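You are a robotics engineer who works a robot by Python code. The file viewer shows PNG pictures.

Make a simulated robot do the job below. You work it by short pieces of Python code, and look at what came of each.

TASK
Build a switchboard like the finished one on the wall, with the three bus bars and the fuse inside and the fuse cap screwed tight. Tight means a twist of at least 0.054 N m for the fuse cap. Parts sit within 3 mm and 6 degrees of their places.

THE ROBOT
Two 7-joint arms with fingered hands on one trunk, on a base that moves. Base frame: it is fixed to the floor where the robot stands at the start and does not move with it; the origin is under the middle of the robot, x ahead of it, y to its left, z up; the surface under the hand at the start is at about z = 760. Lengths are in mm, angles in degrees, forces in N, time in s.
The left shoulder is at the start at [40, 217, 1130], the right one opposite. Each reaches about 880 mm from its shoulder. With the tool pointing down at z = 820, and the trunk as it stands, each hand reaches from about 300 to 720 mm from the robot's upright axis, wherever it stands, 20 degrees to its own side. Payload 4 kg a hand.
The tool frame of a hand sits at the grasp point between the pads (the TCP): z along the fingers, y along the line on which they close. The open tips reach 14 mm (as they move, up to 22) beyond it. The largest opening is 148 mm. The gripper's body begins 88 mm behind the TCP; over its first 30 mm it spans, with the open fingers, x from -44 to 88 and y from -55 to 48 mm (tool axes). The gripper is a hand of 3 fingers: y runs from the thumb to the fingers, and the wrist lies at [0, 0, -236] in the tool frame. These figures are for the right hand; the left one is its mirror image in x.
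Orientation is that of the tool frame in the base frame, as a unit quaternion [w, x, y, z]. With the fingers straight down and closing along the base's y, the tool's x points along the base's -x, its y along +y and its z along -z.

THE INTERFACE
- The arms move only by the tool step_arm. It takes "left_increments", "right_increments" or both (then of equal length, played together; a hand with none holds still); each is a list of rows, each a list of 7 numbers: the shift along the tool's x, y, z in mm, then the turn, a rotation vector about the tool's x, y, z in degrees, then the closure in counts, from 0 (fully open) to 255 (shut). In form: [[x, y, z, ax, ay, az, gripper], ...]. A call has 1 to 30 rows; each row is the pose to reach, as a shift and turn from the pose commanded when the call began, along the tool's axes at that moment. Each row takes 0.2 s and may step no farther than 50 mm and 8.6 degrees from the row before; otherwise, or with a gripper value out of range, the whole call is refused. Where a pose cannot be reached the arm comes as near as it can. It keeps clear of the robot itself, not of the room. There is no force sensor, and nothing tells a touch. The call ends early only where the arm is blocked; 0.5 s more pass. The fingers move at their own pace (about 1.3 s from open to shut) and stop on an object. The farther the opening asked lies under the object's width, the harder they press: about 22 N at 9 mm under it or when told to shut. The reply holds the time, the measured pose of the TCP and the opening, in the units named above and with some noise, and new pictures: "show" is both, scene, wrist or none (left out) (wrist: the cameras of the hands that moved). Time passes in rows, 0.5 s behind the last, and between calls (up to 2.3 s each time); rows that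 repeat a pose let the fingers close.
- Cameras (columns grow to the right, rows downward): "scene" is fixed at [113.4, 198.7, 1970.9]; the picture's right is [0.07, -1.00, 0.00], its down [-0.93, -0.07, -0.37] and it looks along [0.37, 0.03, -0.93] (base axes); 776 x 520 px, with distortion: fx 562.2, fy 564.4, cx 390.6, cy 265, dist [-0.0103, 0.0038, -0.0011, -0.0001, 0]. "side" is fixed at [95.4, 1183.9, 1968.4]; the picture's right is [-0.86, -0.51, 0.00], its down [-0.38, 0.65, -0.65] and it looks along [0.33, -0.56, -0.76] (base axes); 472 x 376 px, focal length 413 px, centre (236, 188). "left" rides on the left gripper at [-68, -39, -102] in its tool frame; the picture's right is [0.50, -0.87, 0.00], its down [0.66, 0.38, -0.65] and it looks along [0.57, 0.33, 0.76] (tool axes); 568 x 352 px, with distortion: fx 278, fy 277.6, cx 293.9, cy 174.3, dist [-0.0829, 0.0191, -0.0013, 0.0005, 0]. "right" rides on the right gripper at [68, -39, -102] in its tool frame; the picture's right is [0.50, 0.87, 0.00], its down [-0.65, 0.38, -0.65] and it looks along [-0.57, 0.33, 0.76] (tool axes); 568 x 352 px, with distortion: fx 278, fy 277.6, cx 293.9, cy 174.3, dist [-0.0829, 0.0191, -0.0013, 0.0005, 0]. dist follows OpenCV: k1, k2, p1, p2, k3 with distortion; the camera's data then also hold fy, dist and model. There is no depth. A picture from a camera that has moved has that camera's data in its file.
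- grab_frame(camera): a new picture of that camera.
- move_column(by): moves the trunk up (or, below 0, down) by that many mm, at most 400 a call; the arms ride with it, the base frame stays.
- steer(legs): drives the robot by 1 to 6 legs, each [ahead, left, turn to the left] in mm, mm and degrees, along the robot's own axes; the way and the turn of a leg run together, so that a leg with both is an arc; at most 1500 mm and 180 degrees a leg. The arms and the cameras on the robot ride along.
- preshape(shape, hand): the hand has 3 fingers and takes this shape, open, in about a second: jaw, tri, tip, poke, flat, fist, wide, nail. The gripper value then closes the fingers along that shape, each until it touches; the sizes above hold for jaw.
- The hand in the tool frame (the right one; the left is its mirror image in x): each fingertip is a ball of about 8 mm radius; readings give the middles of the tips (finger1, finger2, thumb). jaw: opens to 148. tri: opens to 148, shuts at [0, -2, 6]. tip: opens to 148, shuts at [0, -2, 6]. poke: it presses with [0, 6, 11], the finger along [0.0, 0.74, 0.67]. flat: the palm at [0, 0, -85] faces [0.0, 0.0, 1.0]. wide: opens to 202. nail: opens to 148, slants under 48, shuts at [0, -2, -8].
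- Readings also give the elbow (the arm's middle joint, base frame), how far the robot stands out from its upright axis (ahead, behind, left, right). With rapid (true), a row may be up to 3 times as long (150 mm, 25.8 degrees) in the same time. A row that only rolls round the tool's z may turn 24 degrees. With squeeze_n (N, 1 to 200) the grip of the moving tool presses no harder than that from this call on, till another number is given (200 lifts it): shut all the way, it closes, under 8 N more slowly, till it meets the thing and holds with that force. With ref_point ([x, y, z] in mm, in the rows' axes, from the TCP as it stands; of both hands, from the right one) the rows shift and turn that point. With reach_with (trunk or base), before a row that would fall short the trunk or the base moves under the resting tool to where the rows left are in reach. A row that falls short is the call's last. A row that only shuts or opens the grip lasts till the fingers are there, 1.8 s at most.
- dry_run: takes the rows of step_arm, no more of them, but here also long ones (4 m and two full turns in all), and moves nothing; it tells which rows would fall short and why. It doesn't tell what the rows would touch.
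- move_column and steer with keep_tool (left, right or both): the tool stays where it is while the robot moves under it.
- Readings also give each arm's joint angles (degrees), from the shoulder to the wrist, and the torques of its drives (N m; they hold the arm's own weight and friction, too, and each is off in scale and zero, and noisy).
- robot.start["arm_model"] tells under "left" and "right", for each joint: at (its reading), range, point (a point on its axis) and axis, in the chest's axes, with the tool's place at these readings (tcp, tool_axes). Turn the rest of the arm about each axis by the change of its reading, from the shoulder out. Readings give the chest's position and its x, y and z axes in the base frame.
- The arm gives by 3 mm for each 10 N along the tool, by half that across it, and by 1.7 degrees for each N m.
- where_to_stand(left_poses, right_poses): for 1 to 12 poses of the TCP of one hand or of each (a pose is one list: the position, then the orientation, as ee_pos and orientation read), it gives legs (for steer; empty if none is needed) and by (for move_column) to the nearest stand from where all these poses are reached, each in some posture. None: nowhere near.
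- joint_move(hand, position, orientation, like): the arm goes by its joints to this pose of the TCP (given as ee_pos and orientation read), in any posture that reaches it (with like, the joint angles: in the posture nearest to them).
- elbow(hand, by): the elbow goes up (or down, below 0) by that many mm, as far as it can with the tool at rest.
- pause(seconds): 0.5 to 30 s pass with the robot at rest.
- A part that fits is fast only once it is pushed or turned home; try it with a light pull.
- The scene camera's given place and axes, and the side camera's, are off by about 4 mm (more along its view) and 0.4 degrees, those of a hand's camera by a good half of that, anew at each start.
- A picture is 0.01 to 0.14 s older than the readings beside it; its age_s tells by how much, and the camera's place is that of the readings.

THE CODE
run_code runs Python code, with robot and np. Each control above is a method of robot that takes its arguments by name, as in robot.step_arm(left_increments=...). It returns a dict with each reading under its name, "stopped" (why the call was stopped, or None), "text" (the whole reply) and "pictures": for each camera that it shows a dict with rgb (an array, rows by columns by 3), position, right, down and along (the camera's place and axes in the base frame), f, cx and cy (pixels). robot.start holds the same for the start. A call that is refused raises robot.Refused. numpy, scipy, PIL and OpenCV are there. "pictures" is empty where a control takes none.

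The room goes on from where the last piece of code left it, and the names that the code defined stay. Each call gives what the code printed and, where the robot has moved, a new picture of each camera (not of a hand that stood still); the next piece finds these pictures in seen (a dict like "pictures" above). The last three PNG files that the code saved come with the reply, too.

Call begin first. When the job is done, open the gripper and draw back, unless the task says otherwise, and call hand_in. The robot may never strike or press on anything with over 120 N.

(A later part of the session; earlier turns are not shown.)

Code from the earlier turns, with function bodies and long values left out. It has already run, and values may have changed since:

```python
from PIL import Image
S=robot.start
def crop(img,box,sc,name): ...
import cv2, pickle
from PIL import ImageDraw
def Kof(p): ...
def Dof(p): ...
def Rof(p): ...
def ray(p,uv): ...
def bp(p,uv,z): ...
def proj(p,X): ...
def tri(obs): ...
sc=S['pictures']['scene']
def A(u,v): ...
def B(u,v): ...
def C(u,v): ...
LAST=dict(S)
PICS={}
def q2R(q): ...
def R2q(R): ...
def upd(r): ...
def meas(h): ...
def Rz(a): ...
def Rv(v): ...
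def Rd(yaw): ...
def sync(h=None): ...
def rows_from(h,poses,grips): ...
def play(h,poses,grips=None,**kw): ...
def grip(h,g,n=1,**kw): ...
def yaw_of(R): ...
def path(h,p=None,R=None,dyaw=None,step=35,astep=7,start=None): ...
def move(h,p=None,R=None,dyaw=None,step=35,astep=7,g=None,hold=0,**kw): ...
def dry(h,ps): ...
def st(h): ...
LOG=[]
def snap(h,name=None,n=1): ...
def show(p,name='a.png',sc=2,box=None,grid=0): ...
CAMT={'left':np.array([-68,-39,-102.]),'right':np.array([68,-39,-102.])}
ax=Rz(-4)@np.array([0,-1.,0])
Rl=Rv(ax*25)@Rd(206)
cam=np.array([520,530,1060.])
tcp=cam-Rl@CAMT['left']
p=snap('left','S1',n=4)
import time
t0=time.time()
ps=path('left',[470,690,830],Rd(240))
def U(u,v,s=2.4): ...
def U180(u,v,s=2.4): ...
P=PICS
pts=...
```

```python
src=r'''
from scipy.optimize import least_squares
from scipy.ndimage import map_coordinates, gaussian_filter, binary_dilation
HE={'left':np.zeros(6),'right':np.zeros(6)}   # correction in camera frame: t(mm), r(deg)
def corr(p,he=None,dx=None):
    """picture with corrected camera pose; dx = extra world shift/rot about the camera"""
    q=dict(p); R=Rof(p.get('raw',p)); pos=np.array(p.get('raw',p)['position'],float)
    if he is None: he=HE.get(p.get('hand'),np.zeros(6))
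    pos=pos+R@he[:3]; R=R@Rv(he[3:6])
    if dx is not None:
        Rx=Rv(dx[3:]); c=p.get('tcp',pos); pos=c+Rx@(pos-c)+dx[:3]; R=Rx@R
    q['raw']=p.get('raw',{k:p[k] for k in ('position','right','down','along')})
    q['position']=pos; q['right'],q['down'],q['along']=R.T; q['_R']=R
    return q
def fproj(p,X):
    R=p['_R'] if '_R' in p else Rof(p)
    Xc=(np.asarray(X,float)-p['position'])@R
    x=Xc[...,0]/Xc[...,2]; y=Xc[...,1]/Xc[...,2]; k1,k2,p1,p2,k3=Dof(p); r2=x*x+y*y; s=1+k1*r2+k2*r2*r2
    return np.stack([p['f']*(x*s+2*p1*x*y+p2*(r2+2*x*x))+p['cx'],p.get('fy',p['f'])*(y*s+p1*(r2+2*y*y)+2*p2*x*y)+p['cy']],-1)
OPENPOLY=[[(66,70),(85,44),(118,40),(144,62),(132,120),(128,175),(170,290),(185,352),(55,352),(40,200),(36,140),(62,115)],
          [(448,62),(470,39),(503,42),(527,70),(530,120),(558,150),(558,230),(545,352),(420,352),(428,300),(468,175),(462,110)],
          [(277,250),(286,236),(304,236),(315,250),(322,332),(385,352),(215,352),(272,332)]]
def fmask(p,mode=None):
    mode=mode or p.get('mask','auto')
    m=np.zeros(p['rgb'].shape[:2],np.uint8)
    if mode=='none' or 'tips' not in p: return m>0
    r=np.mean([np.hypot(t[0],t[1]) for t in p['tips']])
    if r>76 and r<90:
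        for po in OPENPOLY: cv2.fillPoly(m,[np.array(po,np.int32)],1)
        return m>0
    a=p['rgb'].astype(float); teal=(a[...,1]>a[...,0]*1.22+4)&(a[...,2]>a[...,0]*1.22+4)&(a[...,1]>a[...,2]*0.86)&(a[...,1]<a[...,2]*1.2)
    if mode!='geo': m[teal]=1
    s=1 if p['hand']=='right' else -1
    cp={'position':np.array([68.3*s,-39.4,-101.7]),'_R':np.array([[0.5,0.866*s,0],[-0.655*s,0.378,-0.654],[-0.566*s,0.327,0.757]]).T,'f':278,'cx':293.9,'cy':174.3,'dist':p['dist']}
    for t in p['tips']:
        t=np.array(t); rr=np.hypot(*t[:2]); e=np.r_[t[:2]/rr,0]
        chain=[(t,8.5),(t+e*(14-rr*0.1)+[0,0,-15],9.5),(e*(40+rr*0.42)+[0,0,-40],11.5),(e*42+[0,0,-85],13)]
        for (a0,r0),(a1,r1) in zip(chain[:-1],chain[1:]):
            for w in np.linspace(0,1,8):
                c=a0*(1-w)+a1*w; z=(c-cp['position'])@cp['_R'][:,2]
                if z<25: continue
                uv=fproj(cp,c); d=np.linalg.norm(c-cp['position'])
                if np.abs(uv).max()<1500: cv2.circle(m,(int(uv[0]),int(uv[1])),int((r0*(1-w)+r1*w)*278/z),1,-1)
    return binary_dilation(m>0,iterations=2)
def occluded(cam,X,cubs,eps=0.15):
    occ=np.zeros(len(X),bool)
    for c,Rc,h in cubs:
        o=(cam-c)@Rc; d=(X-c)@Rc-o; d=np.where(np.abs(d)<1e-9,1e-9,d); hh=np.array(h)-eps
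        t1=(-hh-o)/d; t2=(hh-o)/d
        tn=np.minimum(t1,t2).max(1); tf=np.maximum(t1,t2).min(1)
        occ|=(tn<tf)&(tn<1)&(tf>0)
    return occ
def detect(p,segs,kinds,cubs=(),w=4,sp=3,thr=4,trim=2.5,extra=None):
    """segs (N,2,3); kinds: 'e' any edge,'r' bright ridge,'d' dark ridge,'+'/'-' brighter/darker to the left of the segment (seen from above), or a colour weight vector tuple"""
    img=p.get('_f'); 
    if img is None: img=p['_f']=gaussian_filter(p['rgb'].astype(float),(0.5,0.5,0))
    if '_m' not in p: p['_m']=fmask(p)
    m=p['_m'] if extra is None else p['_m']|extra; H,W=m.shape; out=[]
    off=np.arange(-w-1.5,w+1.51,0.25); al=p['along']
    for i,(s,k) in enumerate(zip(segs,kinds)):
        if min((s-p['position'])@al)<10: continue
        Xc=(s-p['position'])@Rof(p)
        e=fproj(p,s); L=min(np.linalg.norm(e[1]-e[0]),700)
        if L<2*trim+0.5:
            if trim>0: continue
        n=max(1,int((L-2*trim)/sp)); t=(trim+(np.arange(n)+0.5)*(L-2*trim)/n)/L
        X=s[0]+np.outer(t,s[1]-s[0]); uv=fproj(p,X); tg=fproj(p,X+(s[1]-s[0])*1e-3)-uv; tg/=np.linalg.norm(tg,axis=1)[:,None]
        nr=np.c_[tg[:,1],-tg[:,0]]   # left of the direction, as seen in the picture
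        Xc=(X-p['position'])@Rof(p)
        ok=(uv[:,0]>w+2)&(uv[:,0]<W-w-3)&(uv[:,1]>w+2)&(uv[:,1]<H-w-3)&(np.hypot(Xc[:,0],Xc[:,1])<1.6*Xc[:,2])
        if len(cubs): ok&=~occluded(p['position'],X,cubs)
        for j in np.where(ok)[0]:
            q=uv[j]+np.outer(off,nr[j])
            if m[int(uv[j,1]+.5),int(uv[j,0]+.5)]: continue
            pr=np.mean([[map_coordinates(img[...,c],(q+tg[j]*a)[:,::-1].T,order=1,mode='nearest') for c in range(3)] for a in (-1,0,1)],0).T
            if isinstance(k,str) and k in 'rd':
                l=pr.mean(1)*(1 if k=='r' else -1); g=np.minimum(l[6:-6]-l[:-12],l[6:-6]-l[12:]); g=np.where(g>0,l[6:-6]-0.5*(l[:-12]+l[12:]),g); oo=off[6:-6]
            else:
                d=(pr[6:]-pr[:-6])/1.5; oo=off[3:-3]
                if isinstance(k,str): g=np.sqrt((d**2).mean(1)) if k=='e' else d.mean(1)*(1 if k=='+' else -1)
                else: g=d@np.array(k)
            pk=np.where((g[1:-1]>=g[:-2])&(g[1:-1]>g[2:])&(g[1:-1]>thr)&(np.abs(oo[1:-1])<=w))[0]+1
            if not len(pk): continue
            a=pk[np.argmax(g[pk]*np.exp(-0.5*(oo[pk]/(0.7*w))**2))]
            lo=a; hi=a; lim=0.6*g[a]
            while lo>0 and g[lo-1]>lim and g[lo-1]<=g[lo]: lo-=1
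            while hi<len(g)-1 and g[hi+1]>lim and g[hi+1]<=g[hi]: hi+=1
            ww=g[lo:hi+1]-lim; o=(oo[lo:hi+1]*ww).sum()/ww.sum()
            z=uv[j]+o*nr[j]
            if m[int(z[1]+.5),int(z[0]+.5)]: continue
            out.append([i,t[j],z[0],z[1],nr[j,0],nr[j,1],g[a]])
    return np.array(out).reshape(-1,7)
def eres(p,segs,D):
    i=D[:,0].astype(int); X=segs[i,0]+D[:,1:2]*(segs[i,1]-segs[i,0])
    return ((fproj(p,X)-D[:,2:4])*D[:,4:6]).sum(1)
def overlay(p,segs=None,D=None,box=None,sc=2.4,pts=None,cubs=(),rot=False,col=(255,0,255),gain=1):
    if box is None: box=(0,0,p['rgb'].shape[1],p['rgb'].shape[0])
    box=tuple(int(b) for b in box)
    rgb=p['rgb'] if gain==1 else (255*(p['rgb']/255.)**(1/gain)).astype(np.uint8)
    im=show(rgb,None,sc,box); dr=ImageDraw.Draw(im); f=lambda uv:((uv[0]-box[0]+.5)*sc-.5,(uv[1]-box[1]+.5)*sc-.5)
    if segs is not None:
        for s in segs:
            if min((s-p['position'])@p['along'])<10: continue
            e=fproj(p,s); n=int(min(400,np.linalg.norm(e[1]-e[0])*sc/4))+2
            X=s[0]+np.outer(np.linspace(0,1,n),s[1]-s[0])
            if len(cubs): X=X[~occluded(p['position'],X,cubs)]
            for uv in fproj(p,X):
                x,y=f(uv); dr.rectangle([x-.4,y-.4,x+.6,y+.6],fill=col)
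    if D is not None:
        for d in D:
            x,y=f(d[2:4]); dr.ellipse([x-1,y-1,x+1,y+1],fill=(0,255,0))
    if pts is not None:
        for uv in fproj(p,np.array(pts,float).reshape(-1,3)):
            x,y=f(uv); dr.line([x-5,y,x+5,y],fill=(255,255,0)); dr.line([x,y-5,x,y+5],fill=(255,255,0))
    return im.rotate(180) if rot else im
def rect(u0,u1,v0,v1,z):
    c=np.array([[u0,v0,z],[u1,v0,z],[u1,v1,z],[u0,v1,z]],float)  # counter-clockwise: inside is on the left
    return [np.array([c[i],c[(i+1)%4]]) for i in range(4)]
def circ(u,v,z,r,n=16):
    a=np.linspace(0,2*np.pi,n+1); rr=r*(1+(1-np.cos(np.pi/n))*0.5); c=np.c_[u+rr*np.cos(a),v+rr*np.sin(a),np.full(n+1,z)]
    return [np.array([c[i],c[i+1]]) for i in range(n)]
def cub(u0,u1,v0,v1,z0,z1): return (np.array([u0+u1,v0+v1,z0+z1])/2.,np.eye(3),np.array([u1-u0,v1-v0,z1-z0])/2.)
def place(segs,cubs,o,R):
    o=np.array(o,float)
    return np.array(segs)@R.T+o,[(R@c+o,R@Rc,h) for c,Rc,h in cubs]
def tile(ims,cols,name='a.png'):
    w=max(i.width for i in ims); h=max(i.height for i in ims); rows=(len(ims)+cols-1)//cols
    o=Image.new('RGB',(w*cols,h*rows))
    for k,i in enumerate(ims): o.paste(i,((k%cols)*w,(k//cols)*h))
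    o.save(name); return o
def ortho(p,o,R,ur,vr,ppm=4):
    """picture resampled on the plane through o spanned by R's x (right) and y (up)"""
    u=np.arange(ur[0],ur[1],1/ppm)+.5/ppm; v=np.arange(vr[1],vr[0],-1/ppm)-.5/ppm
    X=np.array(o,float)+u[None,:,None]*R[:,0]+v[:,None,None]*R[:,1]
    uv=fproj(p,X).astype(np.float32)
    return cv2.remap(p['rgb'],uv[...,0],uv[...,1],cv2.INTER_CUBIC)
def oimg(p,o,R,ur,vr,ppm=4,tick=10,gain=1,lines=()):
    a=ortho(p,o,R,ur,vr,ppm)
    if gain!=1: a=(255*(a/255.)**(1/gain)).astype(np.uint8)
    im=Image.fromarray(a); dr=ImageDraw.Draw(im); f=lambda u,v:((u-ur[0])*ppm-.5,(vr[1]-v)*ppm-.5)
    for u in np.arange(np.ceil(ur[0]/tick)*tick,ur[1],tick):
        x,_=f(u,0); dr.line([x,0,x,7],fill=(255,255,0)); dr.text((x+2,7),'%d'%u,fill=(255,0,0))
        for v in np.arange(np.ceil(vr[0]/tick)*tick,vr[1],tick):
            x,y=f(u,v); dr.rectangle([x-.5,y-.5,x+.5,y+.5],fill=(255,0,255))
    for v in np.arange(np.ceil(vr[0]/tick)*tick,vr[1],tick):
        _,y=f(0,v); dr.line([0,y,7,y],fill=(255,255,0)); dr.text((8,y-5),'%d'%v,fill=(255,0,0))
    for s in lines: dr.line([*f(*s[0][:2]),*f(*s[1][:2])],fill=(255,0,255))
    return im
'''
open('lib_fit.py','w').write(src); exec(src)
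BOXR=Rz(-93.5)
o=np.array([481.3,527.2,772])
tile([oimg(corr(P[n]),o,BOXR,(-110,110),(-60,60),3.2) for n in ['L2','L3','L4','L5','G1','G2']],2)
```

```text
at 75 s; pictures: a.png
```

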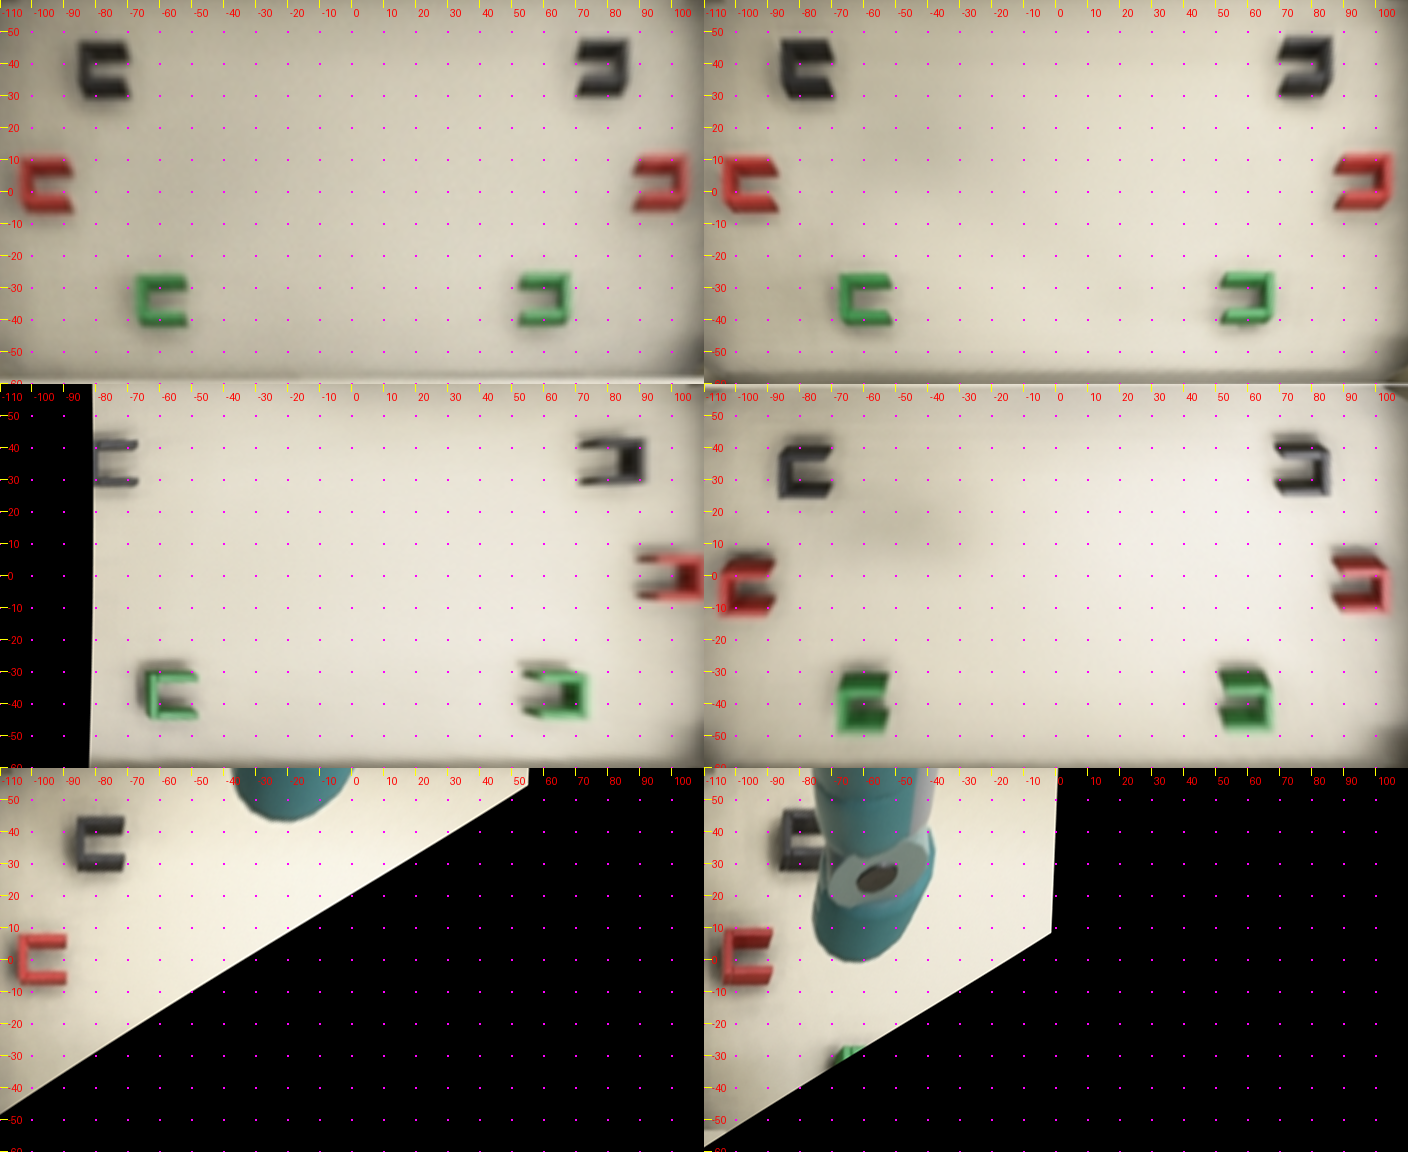

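```python
move('left',[470,660,930]); move('left',[430,500,1060],Rd(206)); st('left')
ps=path('right',[300,-270,1110],Rd(30)); print(dry('right',ps)); play('right',ps); st('right')
r=upd(robot.steer(legs=[[0,300,0]])); print(r['text']); sync()
```

```text
left p [ 429.3  497.4 1056.2] yaw -154.1 tilt [-0.11 -0.03] err [-0.7 -2.6 -3.8] [-0.03  0.11 -0.12] w 146.6 
   q [107.1, 72.6, -85.4, 91.4, -141.0, 143.7, 79.1] elbow [171.3, 556.9, 1197.2] chest [5.3, 1.7, 1150.0] base [1.4, 0.2, 0.2]
every row is in reach
right fingertips at the last pose, as now bent (base frame): [[216.0, -270.0, 1103.0], [339.0, -199.0, 1104.0], [339.0, -341.0, 1103.0]]
right p [ 298.8 -273.  1110.8] yaw 29.9 tilt [-0.03  0.11] err [-1.2 -3.   0.8] [ 0.11  0.03 -0.09] w 147.8 
   q [114.9, 61.2, -74.0, 132.3, -106.9, 138.2, 86.1] elbow [218.2, -522.9, 1246.0] chest [3.3, 0.7, 1151.8] base [1.4, 0.2, 0.2]
time: 84.4
left_ee_pos: [426.3, 797.8, 1057.8]
left_orientation: [-0.001, 0.974, 0.228, 0.0]
left_grip_width: 146.6
left_shape: jaw
left_fingertips: [[-71.0, 41.1, 6.1], [69.3, 41.2, 5.6], [-0.1, -81.6, 6.0]]
left_joint angles: [107.0, 72.4, -85.3, 91.2, -141.1, 143.6, 79.3]
left_joint torques: [9.73, -6.25, 6.76, 0.32, 0.16, 0.27, 0.05]
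left_elbow: [168.5, 852.0, 1194.0]
right_ee_pos: [297.9, 26.4, 1110.5]
right_orientation: [-0.001, -0.261, 0.965, 0.0]
right_grip_width: 147.8
right_shape: jaw
right_fingertips: [[71.1, 41.5, 6.2], [-70.6, 41.2, 6.5], [-0.2, -81.3, 6.0]]
right_joint angles: [114.9, 61.3, -74.0, 132.4, -106.9, 138.3, 86.1]
right_joint torques: [10.97, -3.89, 3.19, -3.44, -0.05, 0.06, 0.17]
right_elbow: [224.2, -222.7, 1240.8]
trunk travel left (down, up): [-322.0, 183.0]
robot x, y, heading: [-2.3, 297.1, 0.1]
stands out: [520.0, 276.0, 620.0, 589.0]
chest position: [3.4, 299.4, 1150.7]
chest axes: [[1.0, 0.0061, -0.0033], [-0.0061, 1.0, -0.0017], [0.0033, 0.0017, 1.0]]
at 84 s; pictures: scene, right, left, side
```

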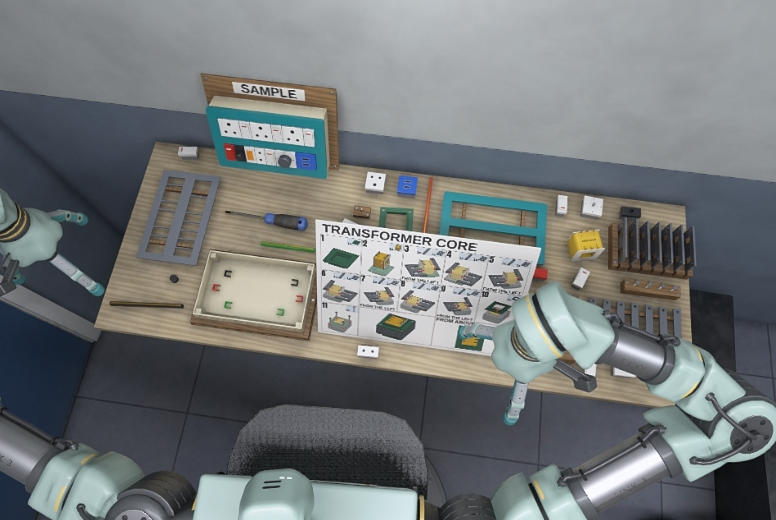

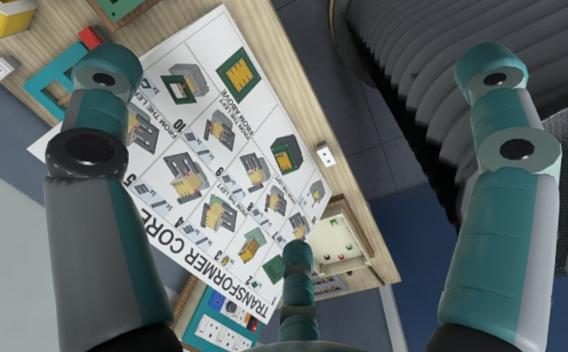

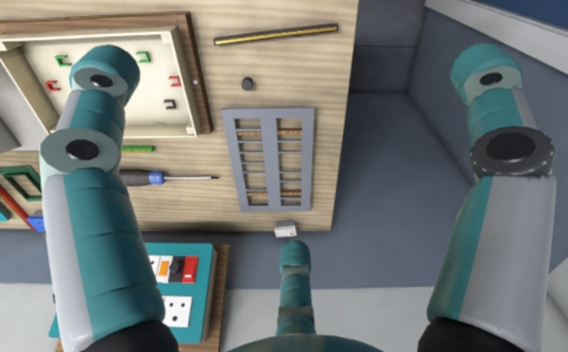

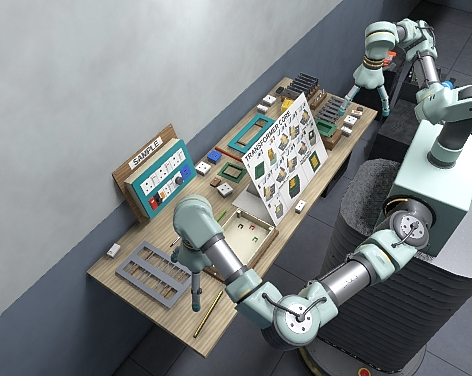

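```python
def goto(h,p,yaw,tilt=(0,0),**kw):
    """yaw is unwrapped; tracked in YAW"""
    R=Rv([tilt[0],tilt[1],0])@Rd(yaw); d=yaw-YAW[h]; YAW[h]=yaw
    return move(h,p,R,dyaw=d,**kw)
YAW={'left':206,'right':30}
views=[([450,540,960],206,(0,0)),([455,530,860],206,(0,0)),([470,530,890],206,(0,20)),([470,550,880],161,(0,0)),([485,570,860],116,(0,0)),([485,540,900],116,(20,0)),([500,550,880],71,(0,0)),([510,530,860],26,(0,0)),([500,530,900],26,(0,-20)),([500,530,960],26,(0,0)),([495,530,880],-19,(0,0))]
for i,(p,y,t) in enumerate(views):
    r=goto('left',p,y,t)
    if r['stopped']: break
    snap('left','C%d'%i,n=3); st('left')
tile([show('C%d'%i,None,0.8) for i in range(len(views)) if 'C%d'%i in P],3)
```

```text
left p [450.3 539.9 956.7] yaw -154.0 tilt [-0.14  0.09] err [ 0.3 -0.1 -3.3] [0.09 0.14 0.02] w 146.6 
   q [83.7, 48.4, -73.0, 113.2, -135.6, 129.1, 133.5] elbow [300.2, 771.6, 1132.0] chest [3.8, 297.5, 1151.6] base [-2.3, 297.0, 0.1]
left p [453.8 529.8 858.4] yaw -154.0 tilt [-0.03  0.11] err [-1.2 -0.2 -1.6] [0.11 0.03 0.02] w 146.6 
   q [71.0, 46.6, -74.2, 111.8, -141.7, 118.8, 138.2] elbow [295.8, 762.2, 1072.3] chest [3.8, 297.5, 1151.6] base [-2.3, 297.0, 0.1]
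left p [470.2 529.4 889.4] yaw -152.6 tilt [-19.49   0.15] err [ 0.2 -0.6 -0.6] [ 0.12 -0.11 -0.09] w 146.6 
   q [81.3, 38.2, -82.7, 87.6, -130.1, 131.8, 118.5] elbow [341.7, 716.5, 1108.2] chest [4.1, 297.3, 1151.6] base [-2.3, 297.0, 0.1]
left p [469.2 550.  880. ] yaw 161.1 tilt [-0.08  0.25] err [-0.8  0.   0. ] [0.25 0.08 0.11] w 146.6 
   q [80.3, 49.0, -82.9, 108.6, -133.1, 112.2, 93.1] elbow [295.4, 772.7, 1111.9] chest [3.8, 297.6, 1151.6] base [-2.3, 297.0, 0.1]
left p [485.7 570.4 858.4] yaw 116.1 tilt [-0.17  0.38] err [ 0.7  0.4 -1.6] [0.38 0.17 0.09] w 146.6 
   q [83.3, 49.7, -90.6, 103.7, -128.2, 103.4, 47.6] elbow [291.9, 773.5, 1121.8] chest [3.8, 297.6, 1151.6] base [-2.3, 297.0, 0.1]
left p [485.  538.7 898.5] yaw 117.5 tilt [-0.16 19.79] err [ 0.  -1.3 -1.5] [0.2  0.13 0.1 ] w 146.6 
   q [94.9, 35.0, -102.9, 104.3, -137.6, 121.3, 53.0] elbow [351.5, 700.3, 1175.4] chest [3.8, 297.0, 1152.7] base [-2.3, 297.0, 0.1]
left p [499.1 549.5 879.2] yaw 71.0 tilt [-0.04  0.25] err [-0.9 -0.5 -0.8] [0.25 0.04 0.04] w 146.6 
   q [91.1, 46.0, -98.2, 101.1, -121.4, 99.4, 5.1] elbow [312.7, 755.9, 1151.8] chest [3.7, 297.5, 1152.7] base [-2.3, 297.0, 0.1]
left p [509.3 530.4 858.8] yaw 26.1 tilt [-0.28  0.17] err [-0.7  0.4 -1.2] [0.17 0.27 0.13] w 146.6 
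   q [92.2, 41.7, -103.6, 97.9, -117.9, 93.0, -35.9] elbow [333.1, 734.6, 1157.5] chest [3.8, 297.4, 1152.7] base [-2.3, 297.0, 0.1]
left p [499.9 530.6 899.9] yaw 27.7 tilt [19.55  0.16] err [-0.1  0.6 -0.1] [0.06 0.05 0.31] w 146.6 
   q [94.9, 50.1, -102.5, 120.4, -137.4, 88.9, -16.0] elbow [295.4, 774.2, 1166.0] chest [3.4, 297.5, 1152.7] base [-2.3, 297.0, 0.1]
left p [500.  530.5 958.3] yaw 26.1 tilt [0.11 0.03] err [ 0.   0.5 -1.7] [ 0.03 -0.11  0.13] w 146.6 
   q [103.7, 43.2, -102.4, 101.0, -113.1, 102.7, -39.8] elbow [316.6, 743.8, 1215.1] chest [3.8, 297.4, 1152.7] base [-2.3, 297.0, 0.1]
left p [495.  531.4 878.3] yaw -19.0 tilt [-0.19  0.26] err [ 0.   1.4 -1.7] [ 0.26  0.19 -0.  ] w 146.6 
   q [97.8, 42.8, -108.4, 102.3, -114.2, 91.1, -78.0] elbow [322.4, 742.8, 1184.2] chest [3.8, 297.4, 1152.7] base [-2.3, 297.0, 0.1]
at 110 s; pictures: scene, left, side, a.png
```

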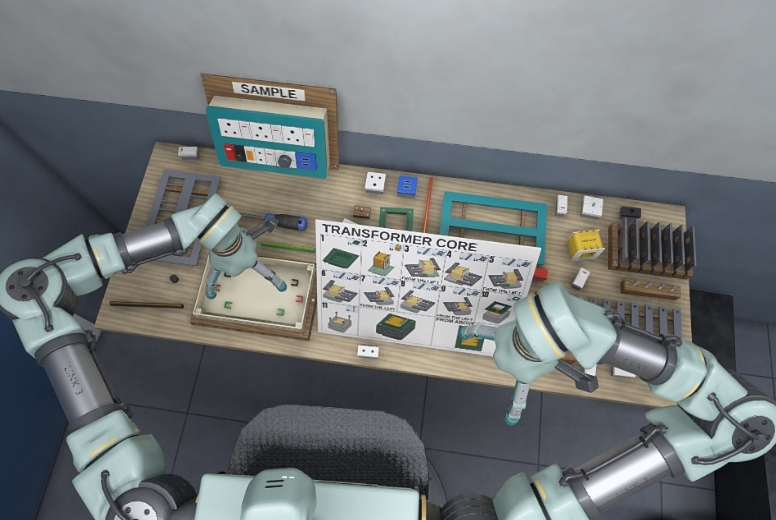

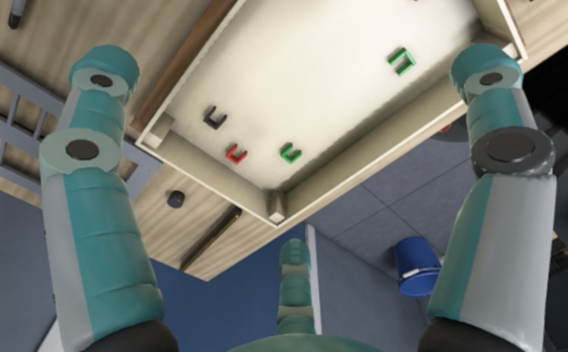

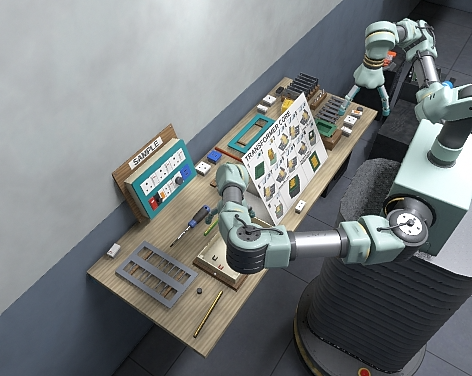

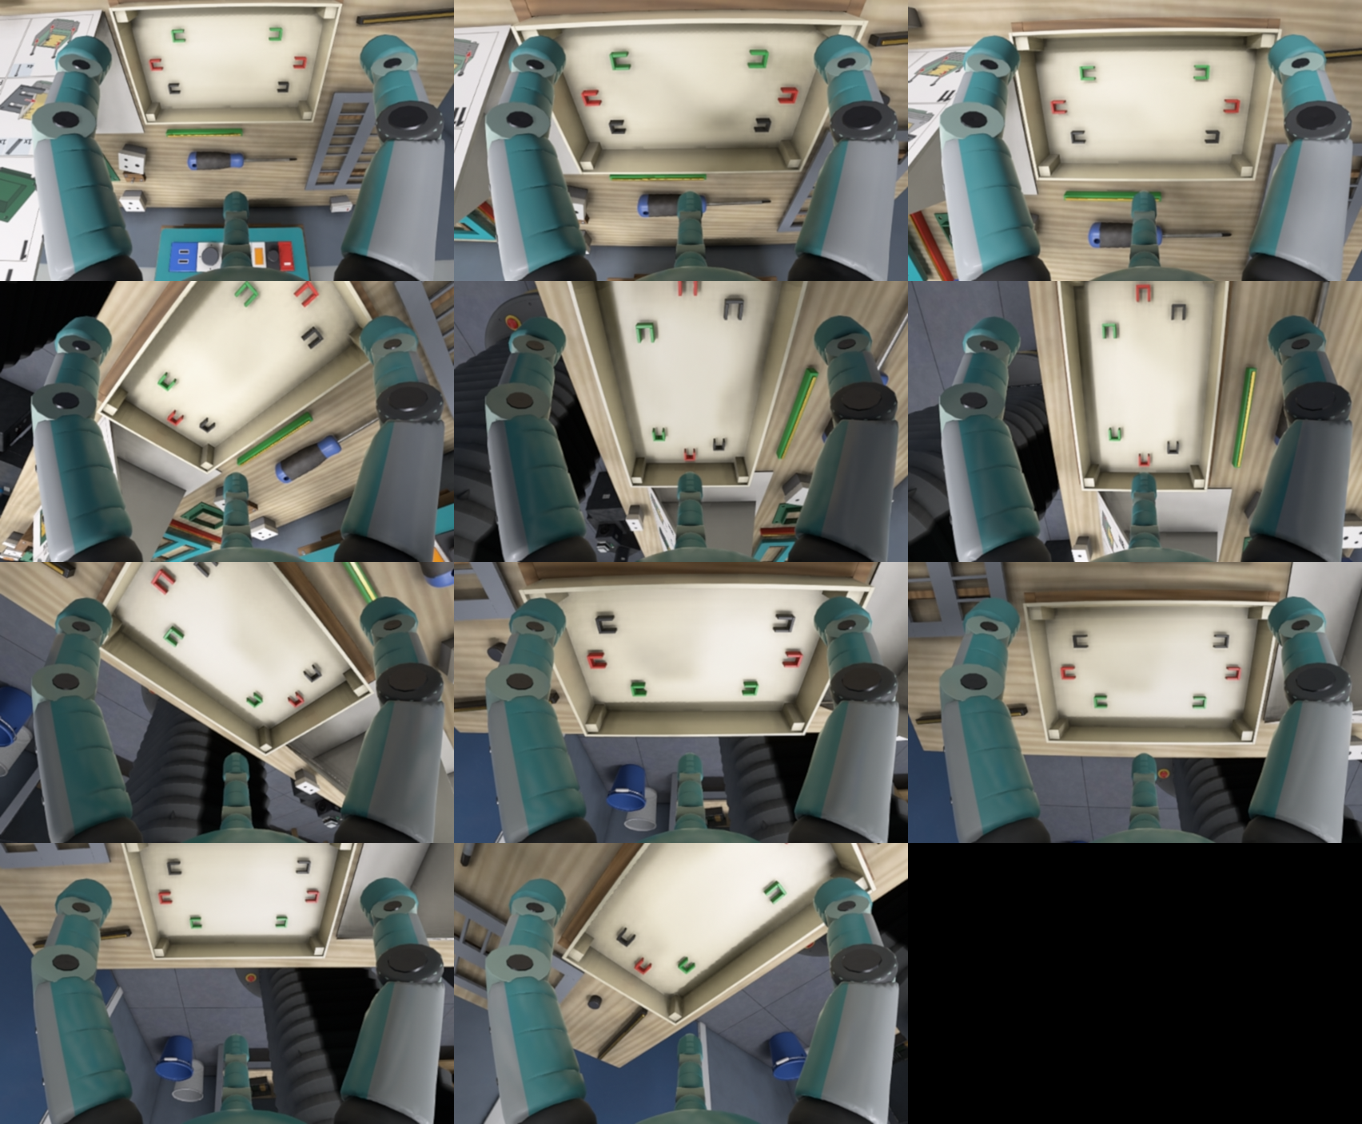

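```python
RED=(1,-.5,-.5); GRN=(-.5,1,-.5); BLK=(-.33,-.33,-.33)
def sil(poly,z0,z1,cam):
    """silhouette edges of a prism (ccw polygon), cam in local frame"""
    out=[]
    for i in range(len(poly)):
        a=np.array(poly[i],float);b=np.array(poly[(i+1)%len(poly)],float); d=b-a; n=np.array([d[1],-d[0]])
        z=z0 if (cam[:2]-a)@n>0 else z1
        out.append(np.array([[*a,z],[*b,z]]))
    return out
BX=dict(x=481.3,y=527.2,z=808.,yaw=-93.5,a=117.5,b=72.5,cw=7.3,ci=4.5,zt=-29.,zf=-38.,eo=3.,ei=-11.5,pv=36.,er=99.,de=18.)
def boxmodel(B,cam,side=None):
    o=np.array([B['x'],B['y'],B['z']]); R=Rz(B['yaw']); c=(cam-o)@R
    segs=rect(-B['a'],B['a'],-B['b'],B['b'],0); kinds=['r']*4; cubs=[]
    for s in (-1,1):
        cubs+=[cub(-B['a'],B['a'],s*B['b']-1.2,s*B['b']+1.2,-40,-.01),cub(s*B['a']-1.2,s*B['a']+1.2,-B['b'],B['b'],-40,-.01)]
    for v,e,k in [(B['pv'],B['er']-B['de'],BLK),(0,B['er'],RED),(-B['pv'],B['er']-2*B['de'],GRN)]:
        for s in (-1,1):
            u0,u1=sorted([s*(e+B['ei']),s*(e+B['eo'])])
            sg=sil([(u0,v-B['cw']),(u1,v-B['cw']),(u1,v+B['cw']),(u0,v+B['cw'])],B['zf'],B['zt'],c)
            keep=[0,2,1 if s>0 else 3]
            segs+=[sg[i] for i in keep]; kinds+=[k]*3
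    segs,cubs=place(segs,cubs,o,R)
    return segs,kinds,cubs
def bundle(names,model,B,free,hand='left',fithe=True,ws=(6,3,2),sig=(0.6,0.12),groups=None,verbose=True,sp=4):
    he=HE[hand].copy(); n=len(names); dx=np.zeros((n,6)); B=dict(B)
    groups=np.zeros(n,int) if groups is None else np.array(groups); ng=groups.max(); gx=np.zeros((ng+1,6))
    for w in ws:
        Ds=[];cams=[]
        for i,nm in enumerate(names):
            if '_m' not in P[nm]: P[nm]['_m']=fmask(P[nm])
            q=corr(P[nm],he,dx[i]+gx[groups[i]]); s,k,c=model(B,q['position']); Ds.append(detect(q,s,k,c,w=w,sp=sp)); cams.append(q['position'])
        def unpack(x):
            B2=dict(B); B2.update(zip(free,x[:len(free)])); x=x[len(free):]
            h=x[:6] if fithe else he; d=x[6:6+6*n].reshape(n,6); g=np.vstack([np.zeros(6),x[6+6*n:].reshape(-1,6)])
            return B2,h,d,g
        def res(x):
            B2,h,d,g=unpack(x); r=[]
            for i,nm in enumerate(names):
                q=corr(P[nm],h,d[i]+g[groups[i]]); e=eres(q,model(B2,cams[i])[0],Ds[i])/0.5
                r.append(np.sign(e)*np.sqrt(np.log1p(e**2)))
            r.append((d/np.repeat(sig,3)).ravel()); r.append(x[len(free):len(free)+6]/[2.5,2.5,2.5,.3,.3,.3]); r.append((g[1:]/[5,5,1,.2,.2,.5]).ravel())
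            return np.concatenate(r)
        x0=np.r_[[B[k] for k in free],he,dx.ravel(),gx[1:].ravel()]
        so=least_squares(res,x0,max_nfev=12); B,he,dx,gx=unpack(so.x)
    if verbose:
        for i,nm in enumerate(names):
            e=eres(corr(P[nm],he,dx[i]+gx[groups[i]]),model(B,cams[i])[0],Ds[i]); print(nm,len(e),'med %.2f'%np.median(np.abs(e)),dx[i])
        print('he',he,'groups',gx[1:]); print({k:round(float(v),2) for k,v in B.items()})
    return B,he,dx+gx[groups],Ds
t0=time.time()
names=['C%d'%i for i in range(11)]+['L2','L3','L4','L5']
B1,he,dx,Ds=bundle(names,boxmodel,BX,['x','y','z','yaw','a','b','cw','zt','zf','pv','er','de'],groups=[0]*11+[1]*4)
print(time.time()-t0)
ims=[]
for i in (1,4):
    q=corr(P[names[i]],he,dx[i]); s,k,c=boxmodel(B1,q['position']); ims.append(overlay(q,s,Ds[i],(60,0,520,280),2.8,cubs=c))
tile(ims,1)
```

```text
C0 220 med 0.09 [ 0.01 -0.78  1.1  -0.1  -0.07  0.07]
C1 271 med 0.12 [-0.23  0.24 -0.03 -0.08 -0.21  0.08]
C2 258 med 0.10 [ 0.07  0.95 -0.4  -0.08  0.16  0.02]
C3 207 med 0.10 [ 0.46 -0.91 -1.81  0.06 -0.01  0.02]
C4 205 med 0.09 [ 0.18 -0.07  0.11  0.01 -0.1   0.04]
C5 197 med 0.09 [ 0.26  0.27  0.93 -0.03 -0.02  0.01]
C6 209 med 0.08 [-0.99 -0.5  -0.09 -0.09 -0.04 -0.06]
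C7 257 med 0.10 [ 0.8   0.52  1.21  0.05 -0.03 -0.14]
C8 252 med 0.09 [-0.58  0.07  0.01 -0.05 -0.05  0.01]
C9 155 med 0.06 [-0.17  0.78 -0.9   0.04 -0.05 -0.06]
C10 207 med 0.06 [ 0.18 -0.58 -0.22 -0.04 -0.02  0.01]
L2 183 med 0.09 [0.4  0.03 0.02 0.   0.03 0.02]
L3 239 med 0.09 [-0.83  0.03  0.36 -0.   -0.06  0.  ]
L4 185 med 0.07 [ 0.35  0.43 -0.53  0.03 -0.    0.01]
L5 236 med 0.08 [ 0.08 -0.47  0.24 -0.04 -0.02 -0.04]
he [-0.52  0.32 -2.33  0.27  0.09  0.13] groups [[ 0.26  0.95  0.23 -0.02 -0.12  0.  ]]
{'x': 481.34, 'y': 527.98, 'z': 806.86, 'yaw': -93.36, 'a': 118.47, 'b': 73.49, 'cw': 6.93, 'ci': 4.5, 'zt': -29.12, 'zf': -35.13, 'eo': 3.0, 'ei': -11.5, 'pv': 36.01, 'er': 100.0, 'de': 18.09}
37.8684458732605
at 110 s; pictures: a.png
```

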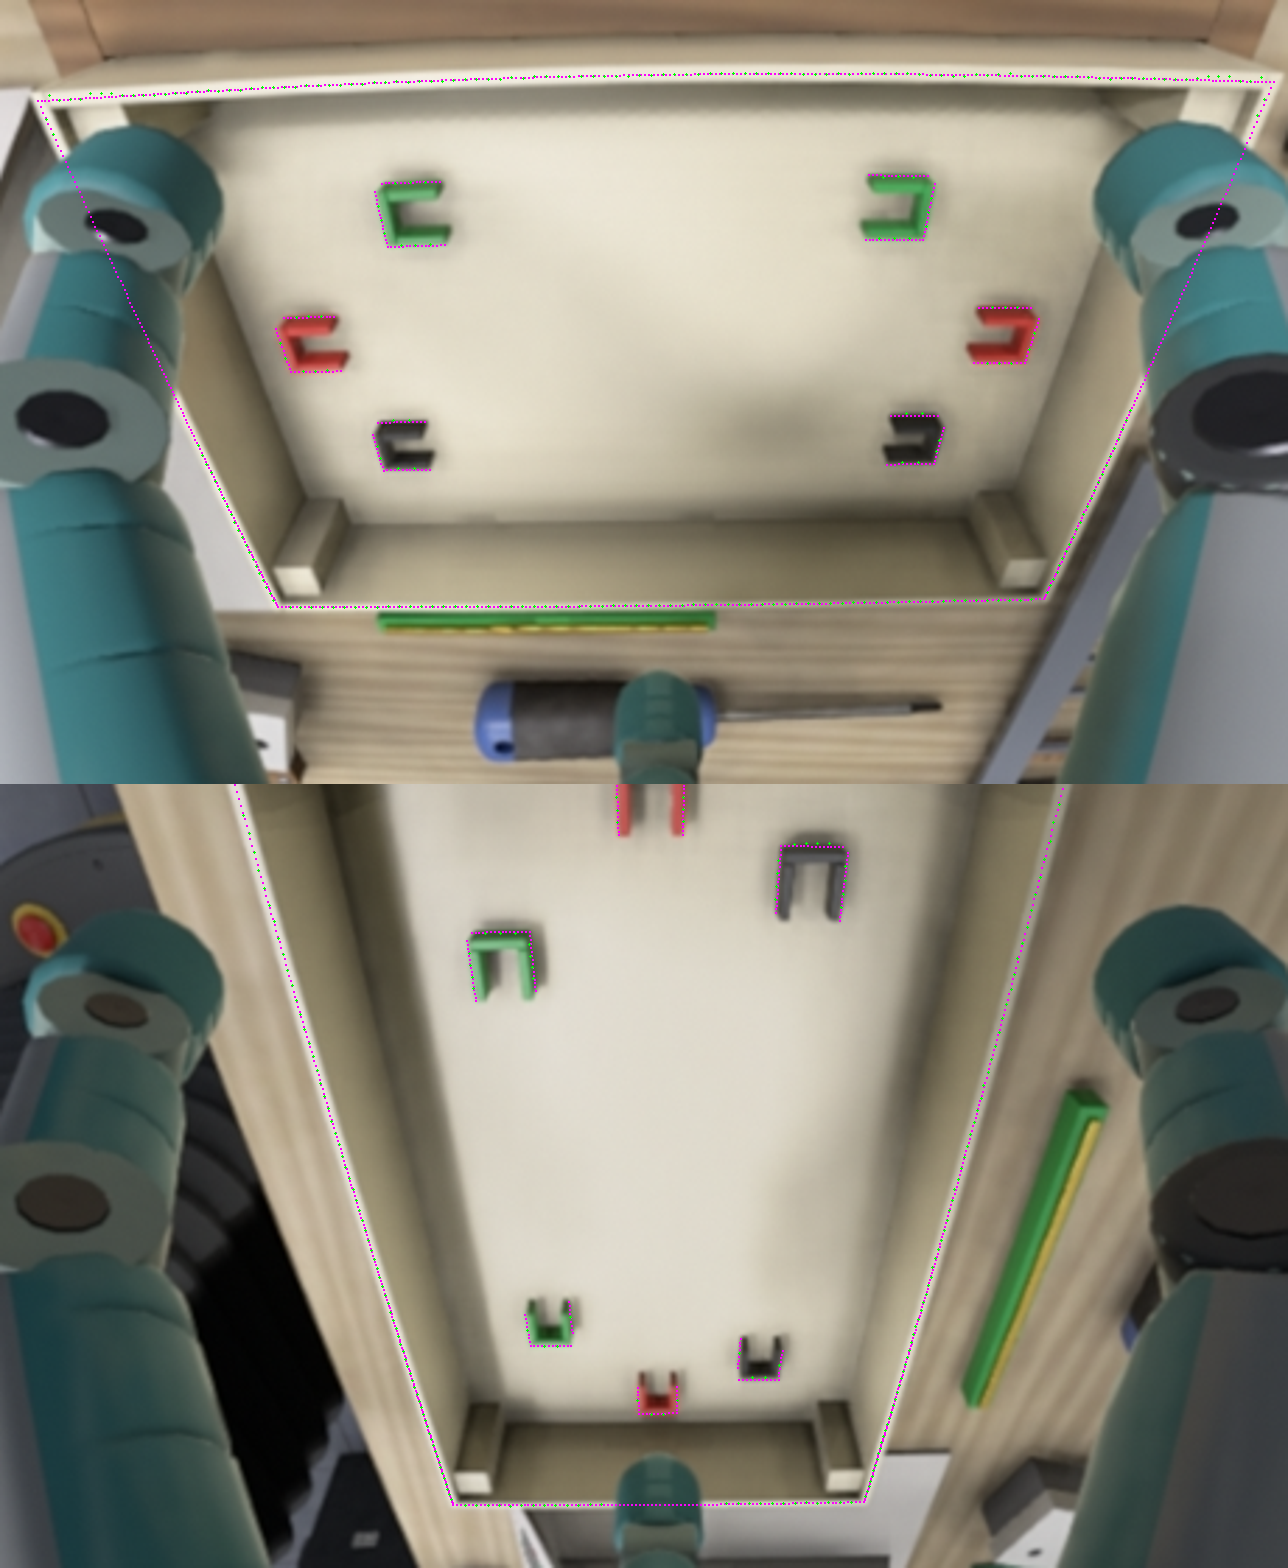

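```python
HE['left']=he.copy(); BX=B1
for nm,d in zip(names,dx): P[nm]['dx']=d
def cp(nm):
    p=P[nm] if isinstance(nm,str) else nm
    if '_m' not in p: p['_m']=fmask(p)
    if '_f' not in p: p['_f']=gaussian_filter(p['rgb'].astype(float),(0.5,0.5,0))
    return corr(p,None,p.get('dx'))
def locate(nm,model=None,B=None,ws=(5,2.5),sig=(1.0,0.15),verbose=True):
    """correct the picture's camera pose against a fixed model"""
    p=P[nm] if isinstance(nm,str) else nm; model=model or boxmodel; B=B or BX; cp(p); d=np.zeros(6)
    for w in ws:
        q=corr(p,None,d); s,k,c=model(B,q['position']); D=detect(q,s,k,c,w=w,sp=3)
        def res(x):
            e=eres(corr(p,None,x),s,D)/0.4
            return np.r_[np.sign(e)*np.sqrt(np.log1p(e**2)),x/np.repeat(sig,3)]
        so=least_squares(res,d); d=so.x
    p['dx']=d; e=eres(corr(p,None,d),s,D); p['sd']=np.sqrt(np.diag(np.linalg.inv(so.jac.T@so.jac)))
    if verbose: print('locate',p.get('name'),len(e),'med %.2f'%np.median(np.abs(e)),'dx',d,'sd',p['sd'][:3])
    return d
def fit(pics,model,B,free,ws=(5,2.5,2),sp=2,prior=None,verbose=True,thr=4,trim=2.5):
    qs=[cp(n) for n in pics]; B=dict(B); B0=dict(B); prior=prior or {}
    for w in ws:
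        Ds=[]
        for q in qs:
            s,k,c=model(B,q['position']); Ds.append(detect(q,s,k,c,w=w,sp=sp,thr=thr,trim=trim))
        def res(x):
            B2=dict(B); B2.update(zip(free,x))
            e=np.concatenate([eres(q,model(B2,q['position'])[0],D) for q,D in zip(qs,Ds)])/0.5
            return np.r_[np.sign(e)*np.sqrt(np.log1p(e**2)),[(B2[k]-B0[k])/prior.get(k,20) for k in free]]
        so=least_squares(res,[B[k] for k in free],diff_step=1e-6,x_scale=1.0); B.update(zip(free,[float(v) for v in so.x]))
    sd_=np.sqrt(np.diag(np.linalg.inv(so.jac.T@so.jac)))
    if verbose:
        es=[eres(q,model(B,q['position'])[0],D) for q,D in zip(qs,Ds)]
        print('fit n',[len(e) for e in es],'med',[round(float(np.median(np.abs(e))),2) if len(e) else None for e in es],' '.join('%s=%.2f(%.2f)'%(k,B[k],s) for k,s in zip(free,sd_)))
    global FITD; FITD=(qs,Ds,model,B)
    return B
def fitshow(name='a.png',pad=20,size=520,cols=3,idx=None,gain=1,det=True):
    qs,Ds,model,B=FITD; ims=[]
    for i,(q,D) in enumerate(zip(qs,Ds)):
        if idx is not None and i not in idx: continue
        s,k,c=model(B,q['position']); uv=fproj(q,s.reshape(-1,3))
        lo=np.clip(uv.min(0)-pad,0,[550,335]); hi=np.clip(uv.max(0)+pad,lo+16,[568,352])
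        ims.append(overlay(q,s,D if det else None,(*lo,*hi),min(8,size/max(hi-lo)),cubs=c,gain=gain))
    return tile(ims,min(cols,len(ims)),name)
locate('G1');locate('G2');locate('L1')
def Rof_B(B): return Rv([B.get('rx',0),B.get('ry',0),0])@Rz(B['yaw'])
def barmodel(B,cam):
    o=np.array([B['x'],B['y'],B['z']]); R=Rof_B(B); c=(cam-o)@R; L=B['L']/2; w=B['w']/2
    segs=sil([(-L,-w),(L,-w),(L,w),(-L,w)],0,B['h'],c); kinds=[B['col']]*4
    segs+=rect(-L+B['se'],L-B['se'],-B['sw']/2,B['sw']/2,B['h']+B['sh']); kinds+=[B['scol']]*4
    segs,cubs=place(segs,[],o,R); return segs,kinds,cubs
e0=tri([(cp('C4'),(430+(-0),170))]+[(cp('C5'),(0,0))]) if 0 else None
print(bp(cp('L3'),[U(484,505),U(742,505)],765), bp(cp('G2'),U180(597,680),765), bp(sc,[A(82,972),A(372,984)],765))
tile([oimg(cp(n),(0,0,766),np.eye(3),(570,630),(370,550),4) for n in ['C2','C3','C4','C5']],4)
```

```text
locate G1 170 med 0.06 dx [ 1.5   0.85  0.8   0.   -0.08  0.01] sd [0.26 0.11 0.3 ]
locate G2 120 med 0.14 dx [ 1.13  0.5  -0.19  0.14 -0.06  0.14] sd [0.16 0.05 0.33]
locate L1 193 med 0.06 dx [ 0.24  0.08  0.5   0.03 -0.03  0.1 ] sd [0.35 0.55 0.26]
[[604.36 409.76 765.  ]
 [612.45 541.26 765.  ]] [441.92 693.51 765.  ] [[449.03 856.83 765.  ]
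 [454.48 692.21 765.  ]]
at 110 s; pictures: a.png
```

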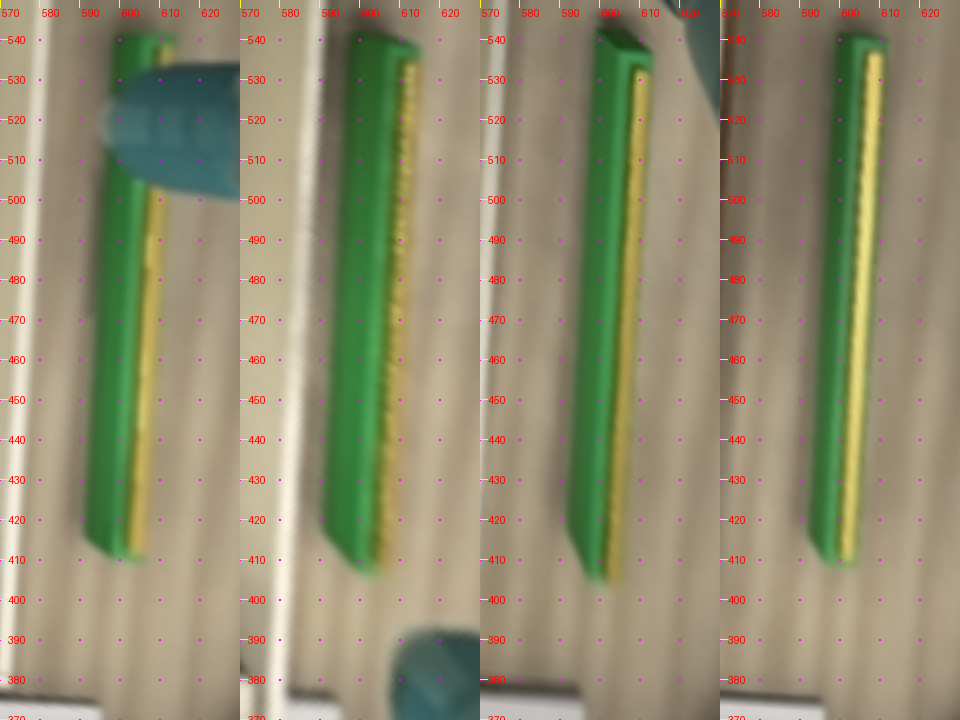

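```python
YEL=(0.6,0.2,-0.6)
GB=dict(x=602,y=476,z=760,yaw=-93.4,L=128,w=8,h=10,se=2.5,sw=4,sh=0.5,col=GRN,scol=(1,0,0))
GB=fit(['C0','C2','C3','C4','C5','C6','L2','L3','L4'],barmodel,GB,['x','y','z','yaw','L','w','h','sw','se'],ws=(5,3,2),trim=1.5)
fitshow(idx=[2,3,4,8],cols=4,size=380,pad=10)
```

```text
fit n [101, 159, 112, 214, 238, 86, 82, 57, 217] med [0.21, 0.2, 0.11, 0.1, 0.07, 0.19, 0.21, 0.36, 0.16] x=600.68(0.05) y=477.52(0.20) z=762.77(0.12) yaw=-93.18(0.03) L=126.87(0.40) w=6.89(0.08) h=12.78(0.10) sw=3.03(0.05) se=2.64(0.37)
at 110 s; pictures: a.png
```

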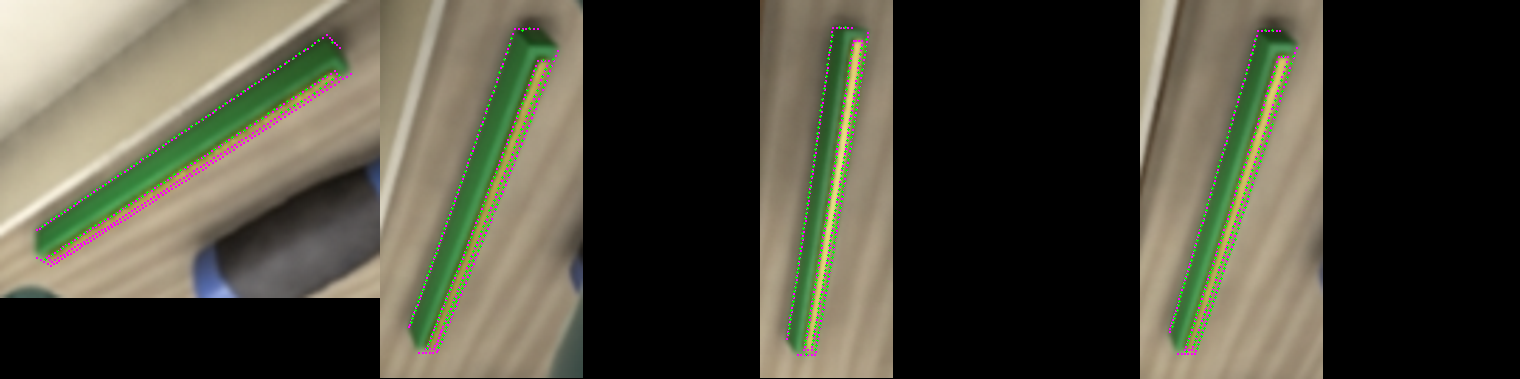

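```python
# nominal camera in the tool frame, averaged from the pictures
def camtool(h):
    L=[p for p in LOG if p.get('hand')==h]
    t=np.mean([p['R'].T@(p['position']-p['tcp']) for p in L],0); M=np.mean([p['R'].T@Rof(p) for p in L],0)
    u,s,vt=np.linalg.svd(M); return t,u@vt,np.std([p['R'].T@(p['position']-p['tcp']) for p in L],0)
CT={}; CT['left']=camtool('left')[:2]; print(camtool('left'))
def toolcam(h,rgb=None):
    t,R=CT[h]; p=dict(position=t,right=R[:,0],down=R[:,1],along=R[:,2],f=278.,fy=277.6,cx=293.9,cy=174.3,dist=S['pictures']['left']['dist'],hand=h,rgb=rgb)
    return corr(p)
tc=toolcam('left')
def onfinger(uv,e,off):
    e=np.array(e); n=np.array([-e[1],e[0],0]); 
    if n@tc['position']<0: n=-n
    d=ray(tc,uv)[0]; t=(off-n@tc['position'])/(n@d); X=tc['position']+t*d; return np.array([X@e,X[2]])
e1=np.array([-.866,.5,0]); e3=np.array([0,-1.,0])
for nm,a,b in [('open',[(101,80),(82,149)],[(490,78),(510,146)]),('shut',[(255,137),(198,169)],[(323,150),(400,165)]),('nail',[(241,140),(162,158)],[(344,141),(428,156)])]:
    print(nm,[onfinger(uv,e1,o) for uv,o in zip(a,(8.5,9.5))],[onfinger(uv,e3,o) for uv,o in zip(b,(8.5,9.5))])
print(fproj(tc,np.array([[-71,41,6],[71,41,6],[0,-82,6],[0,0,0],[0,0,6]])))
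print(P['C1']['tips'],P['C8']['tips'],P['L1']['tips'])
```

```text
(array([ -68.41,  -39.4 , -101.57]), array([[ 0.5 ,  0.66,  0.57],
       [-0.87,  0.38,  0.33],
       [ 0.  , -0.65,  0.76]]), array([0.95, 0.8 , 0.79]))
open [array([ 79.1 , -16.46]), array([ 67.33, -48.9 ])] [array([ 79.61, -15.99]), array([ 67.78, -48.31])]
shut [array([23.47, -8.92]), array([ 39.23, -39.8 ])] [array([ 17.69, -13.98]), array([ 41.49, -39.51])]
nail [array([ 28.64, -14.96]), array([ 49.64, -41.13])] [array([ 26.66, -14.32]), array([ 49.59, -40.42])]
[[120.52  72.98]
 [294.55 250.29]
 [469.01  72.27]
 [294.75 160.8 ]
 [294.69 153.26]]
[[-71.0, 41.1, 6.1], [69.3, 41.2, 5.6], [-0.1, -81.6, 6.0]] [[-71.0, 41.1, 6.1], [69.3, 41.2, 5.6], [-0.1, -81.6, 6.0]] [[-71.0, 41.1, 6.1], [69.3, 41.2, 5.6], [-0.1, -81.6, 6.0]]
at 110 s; pictures: none, as the robot has not moved
```

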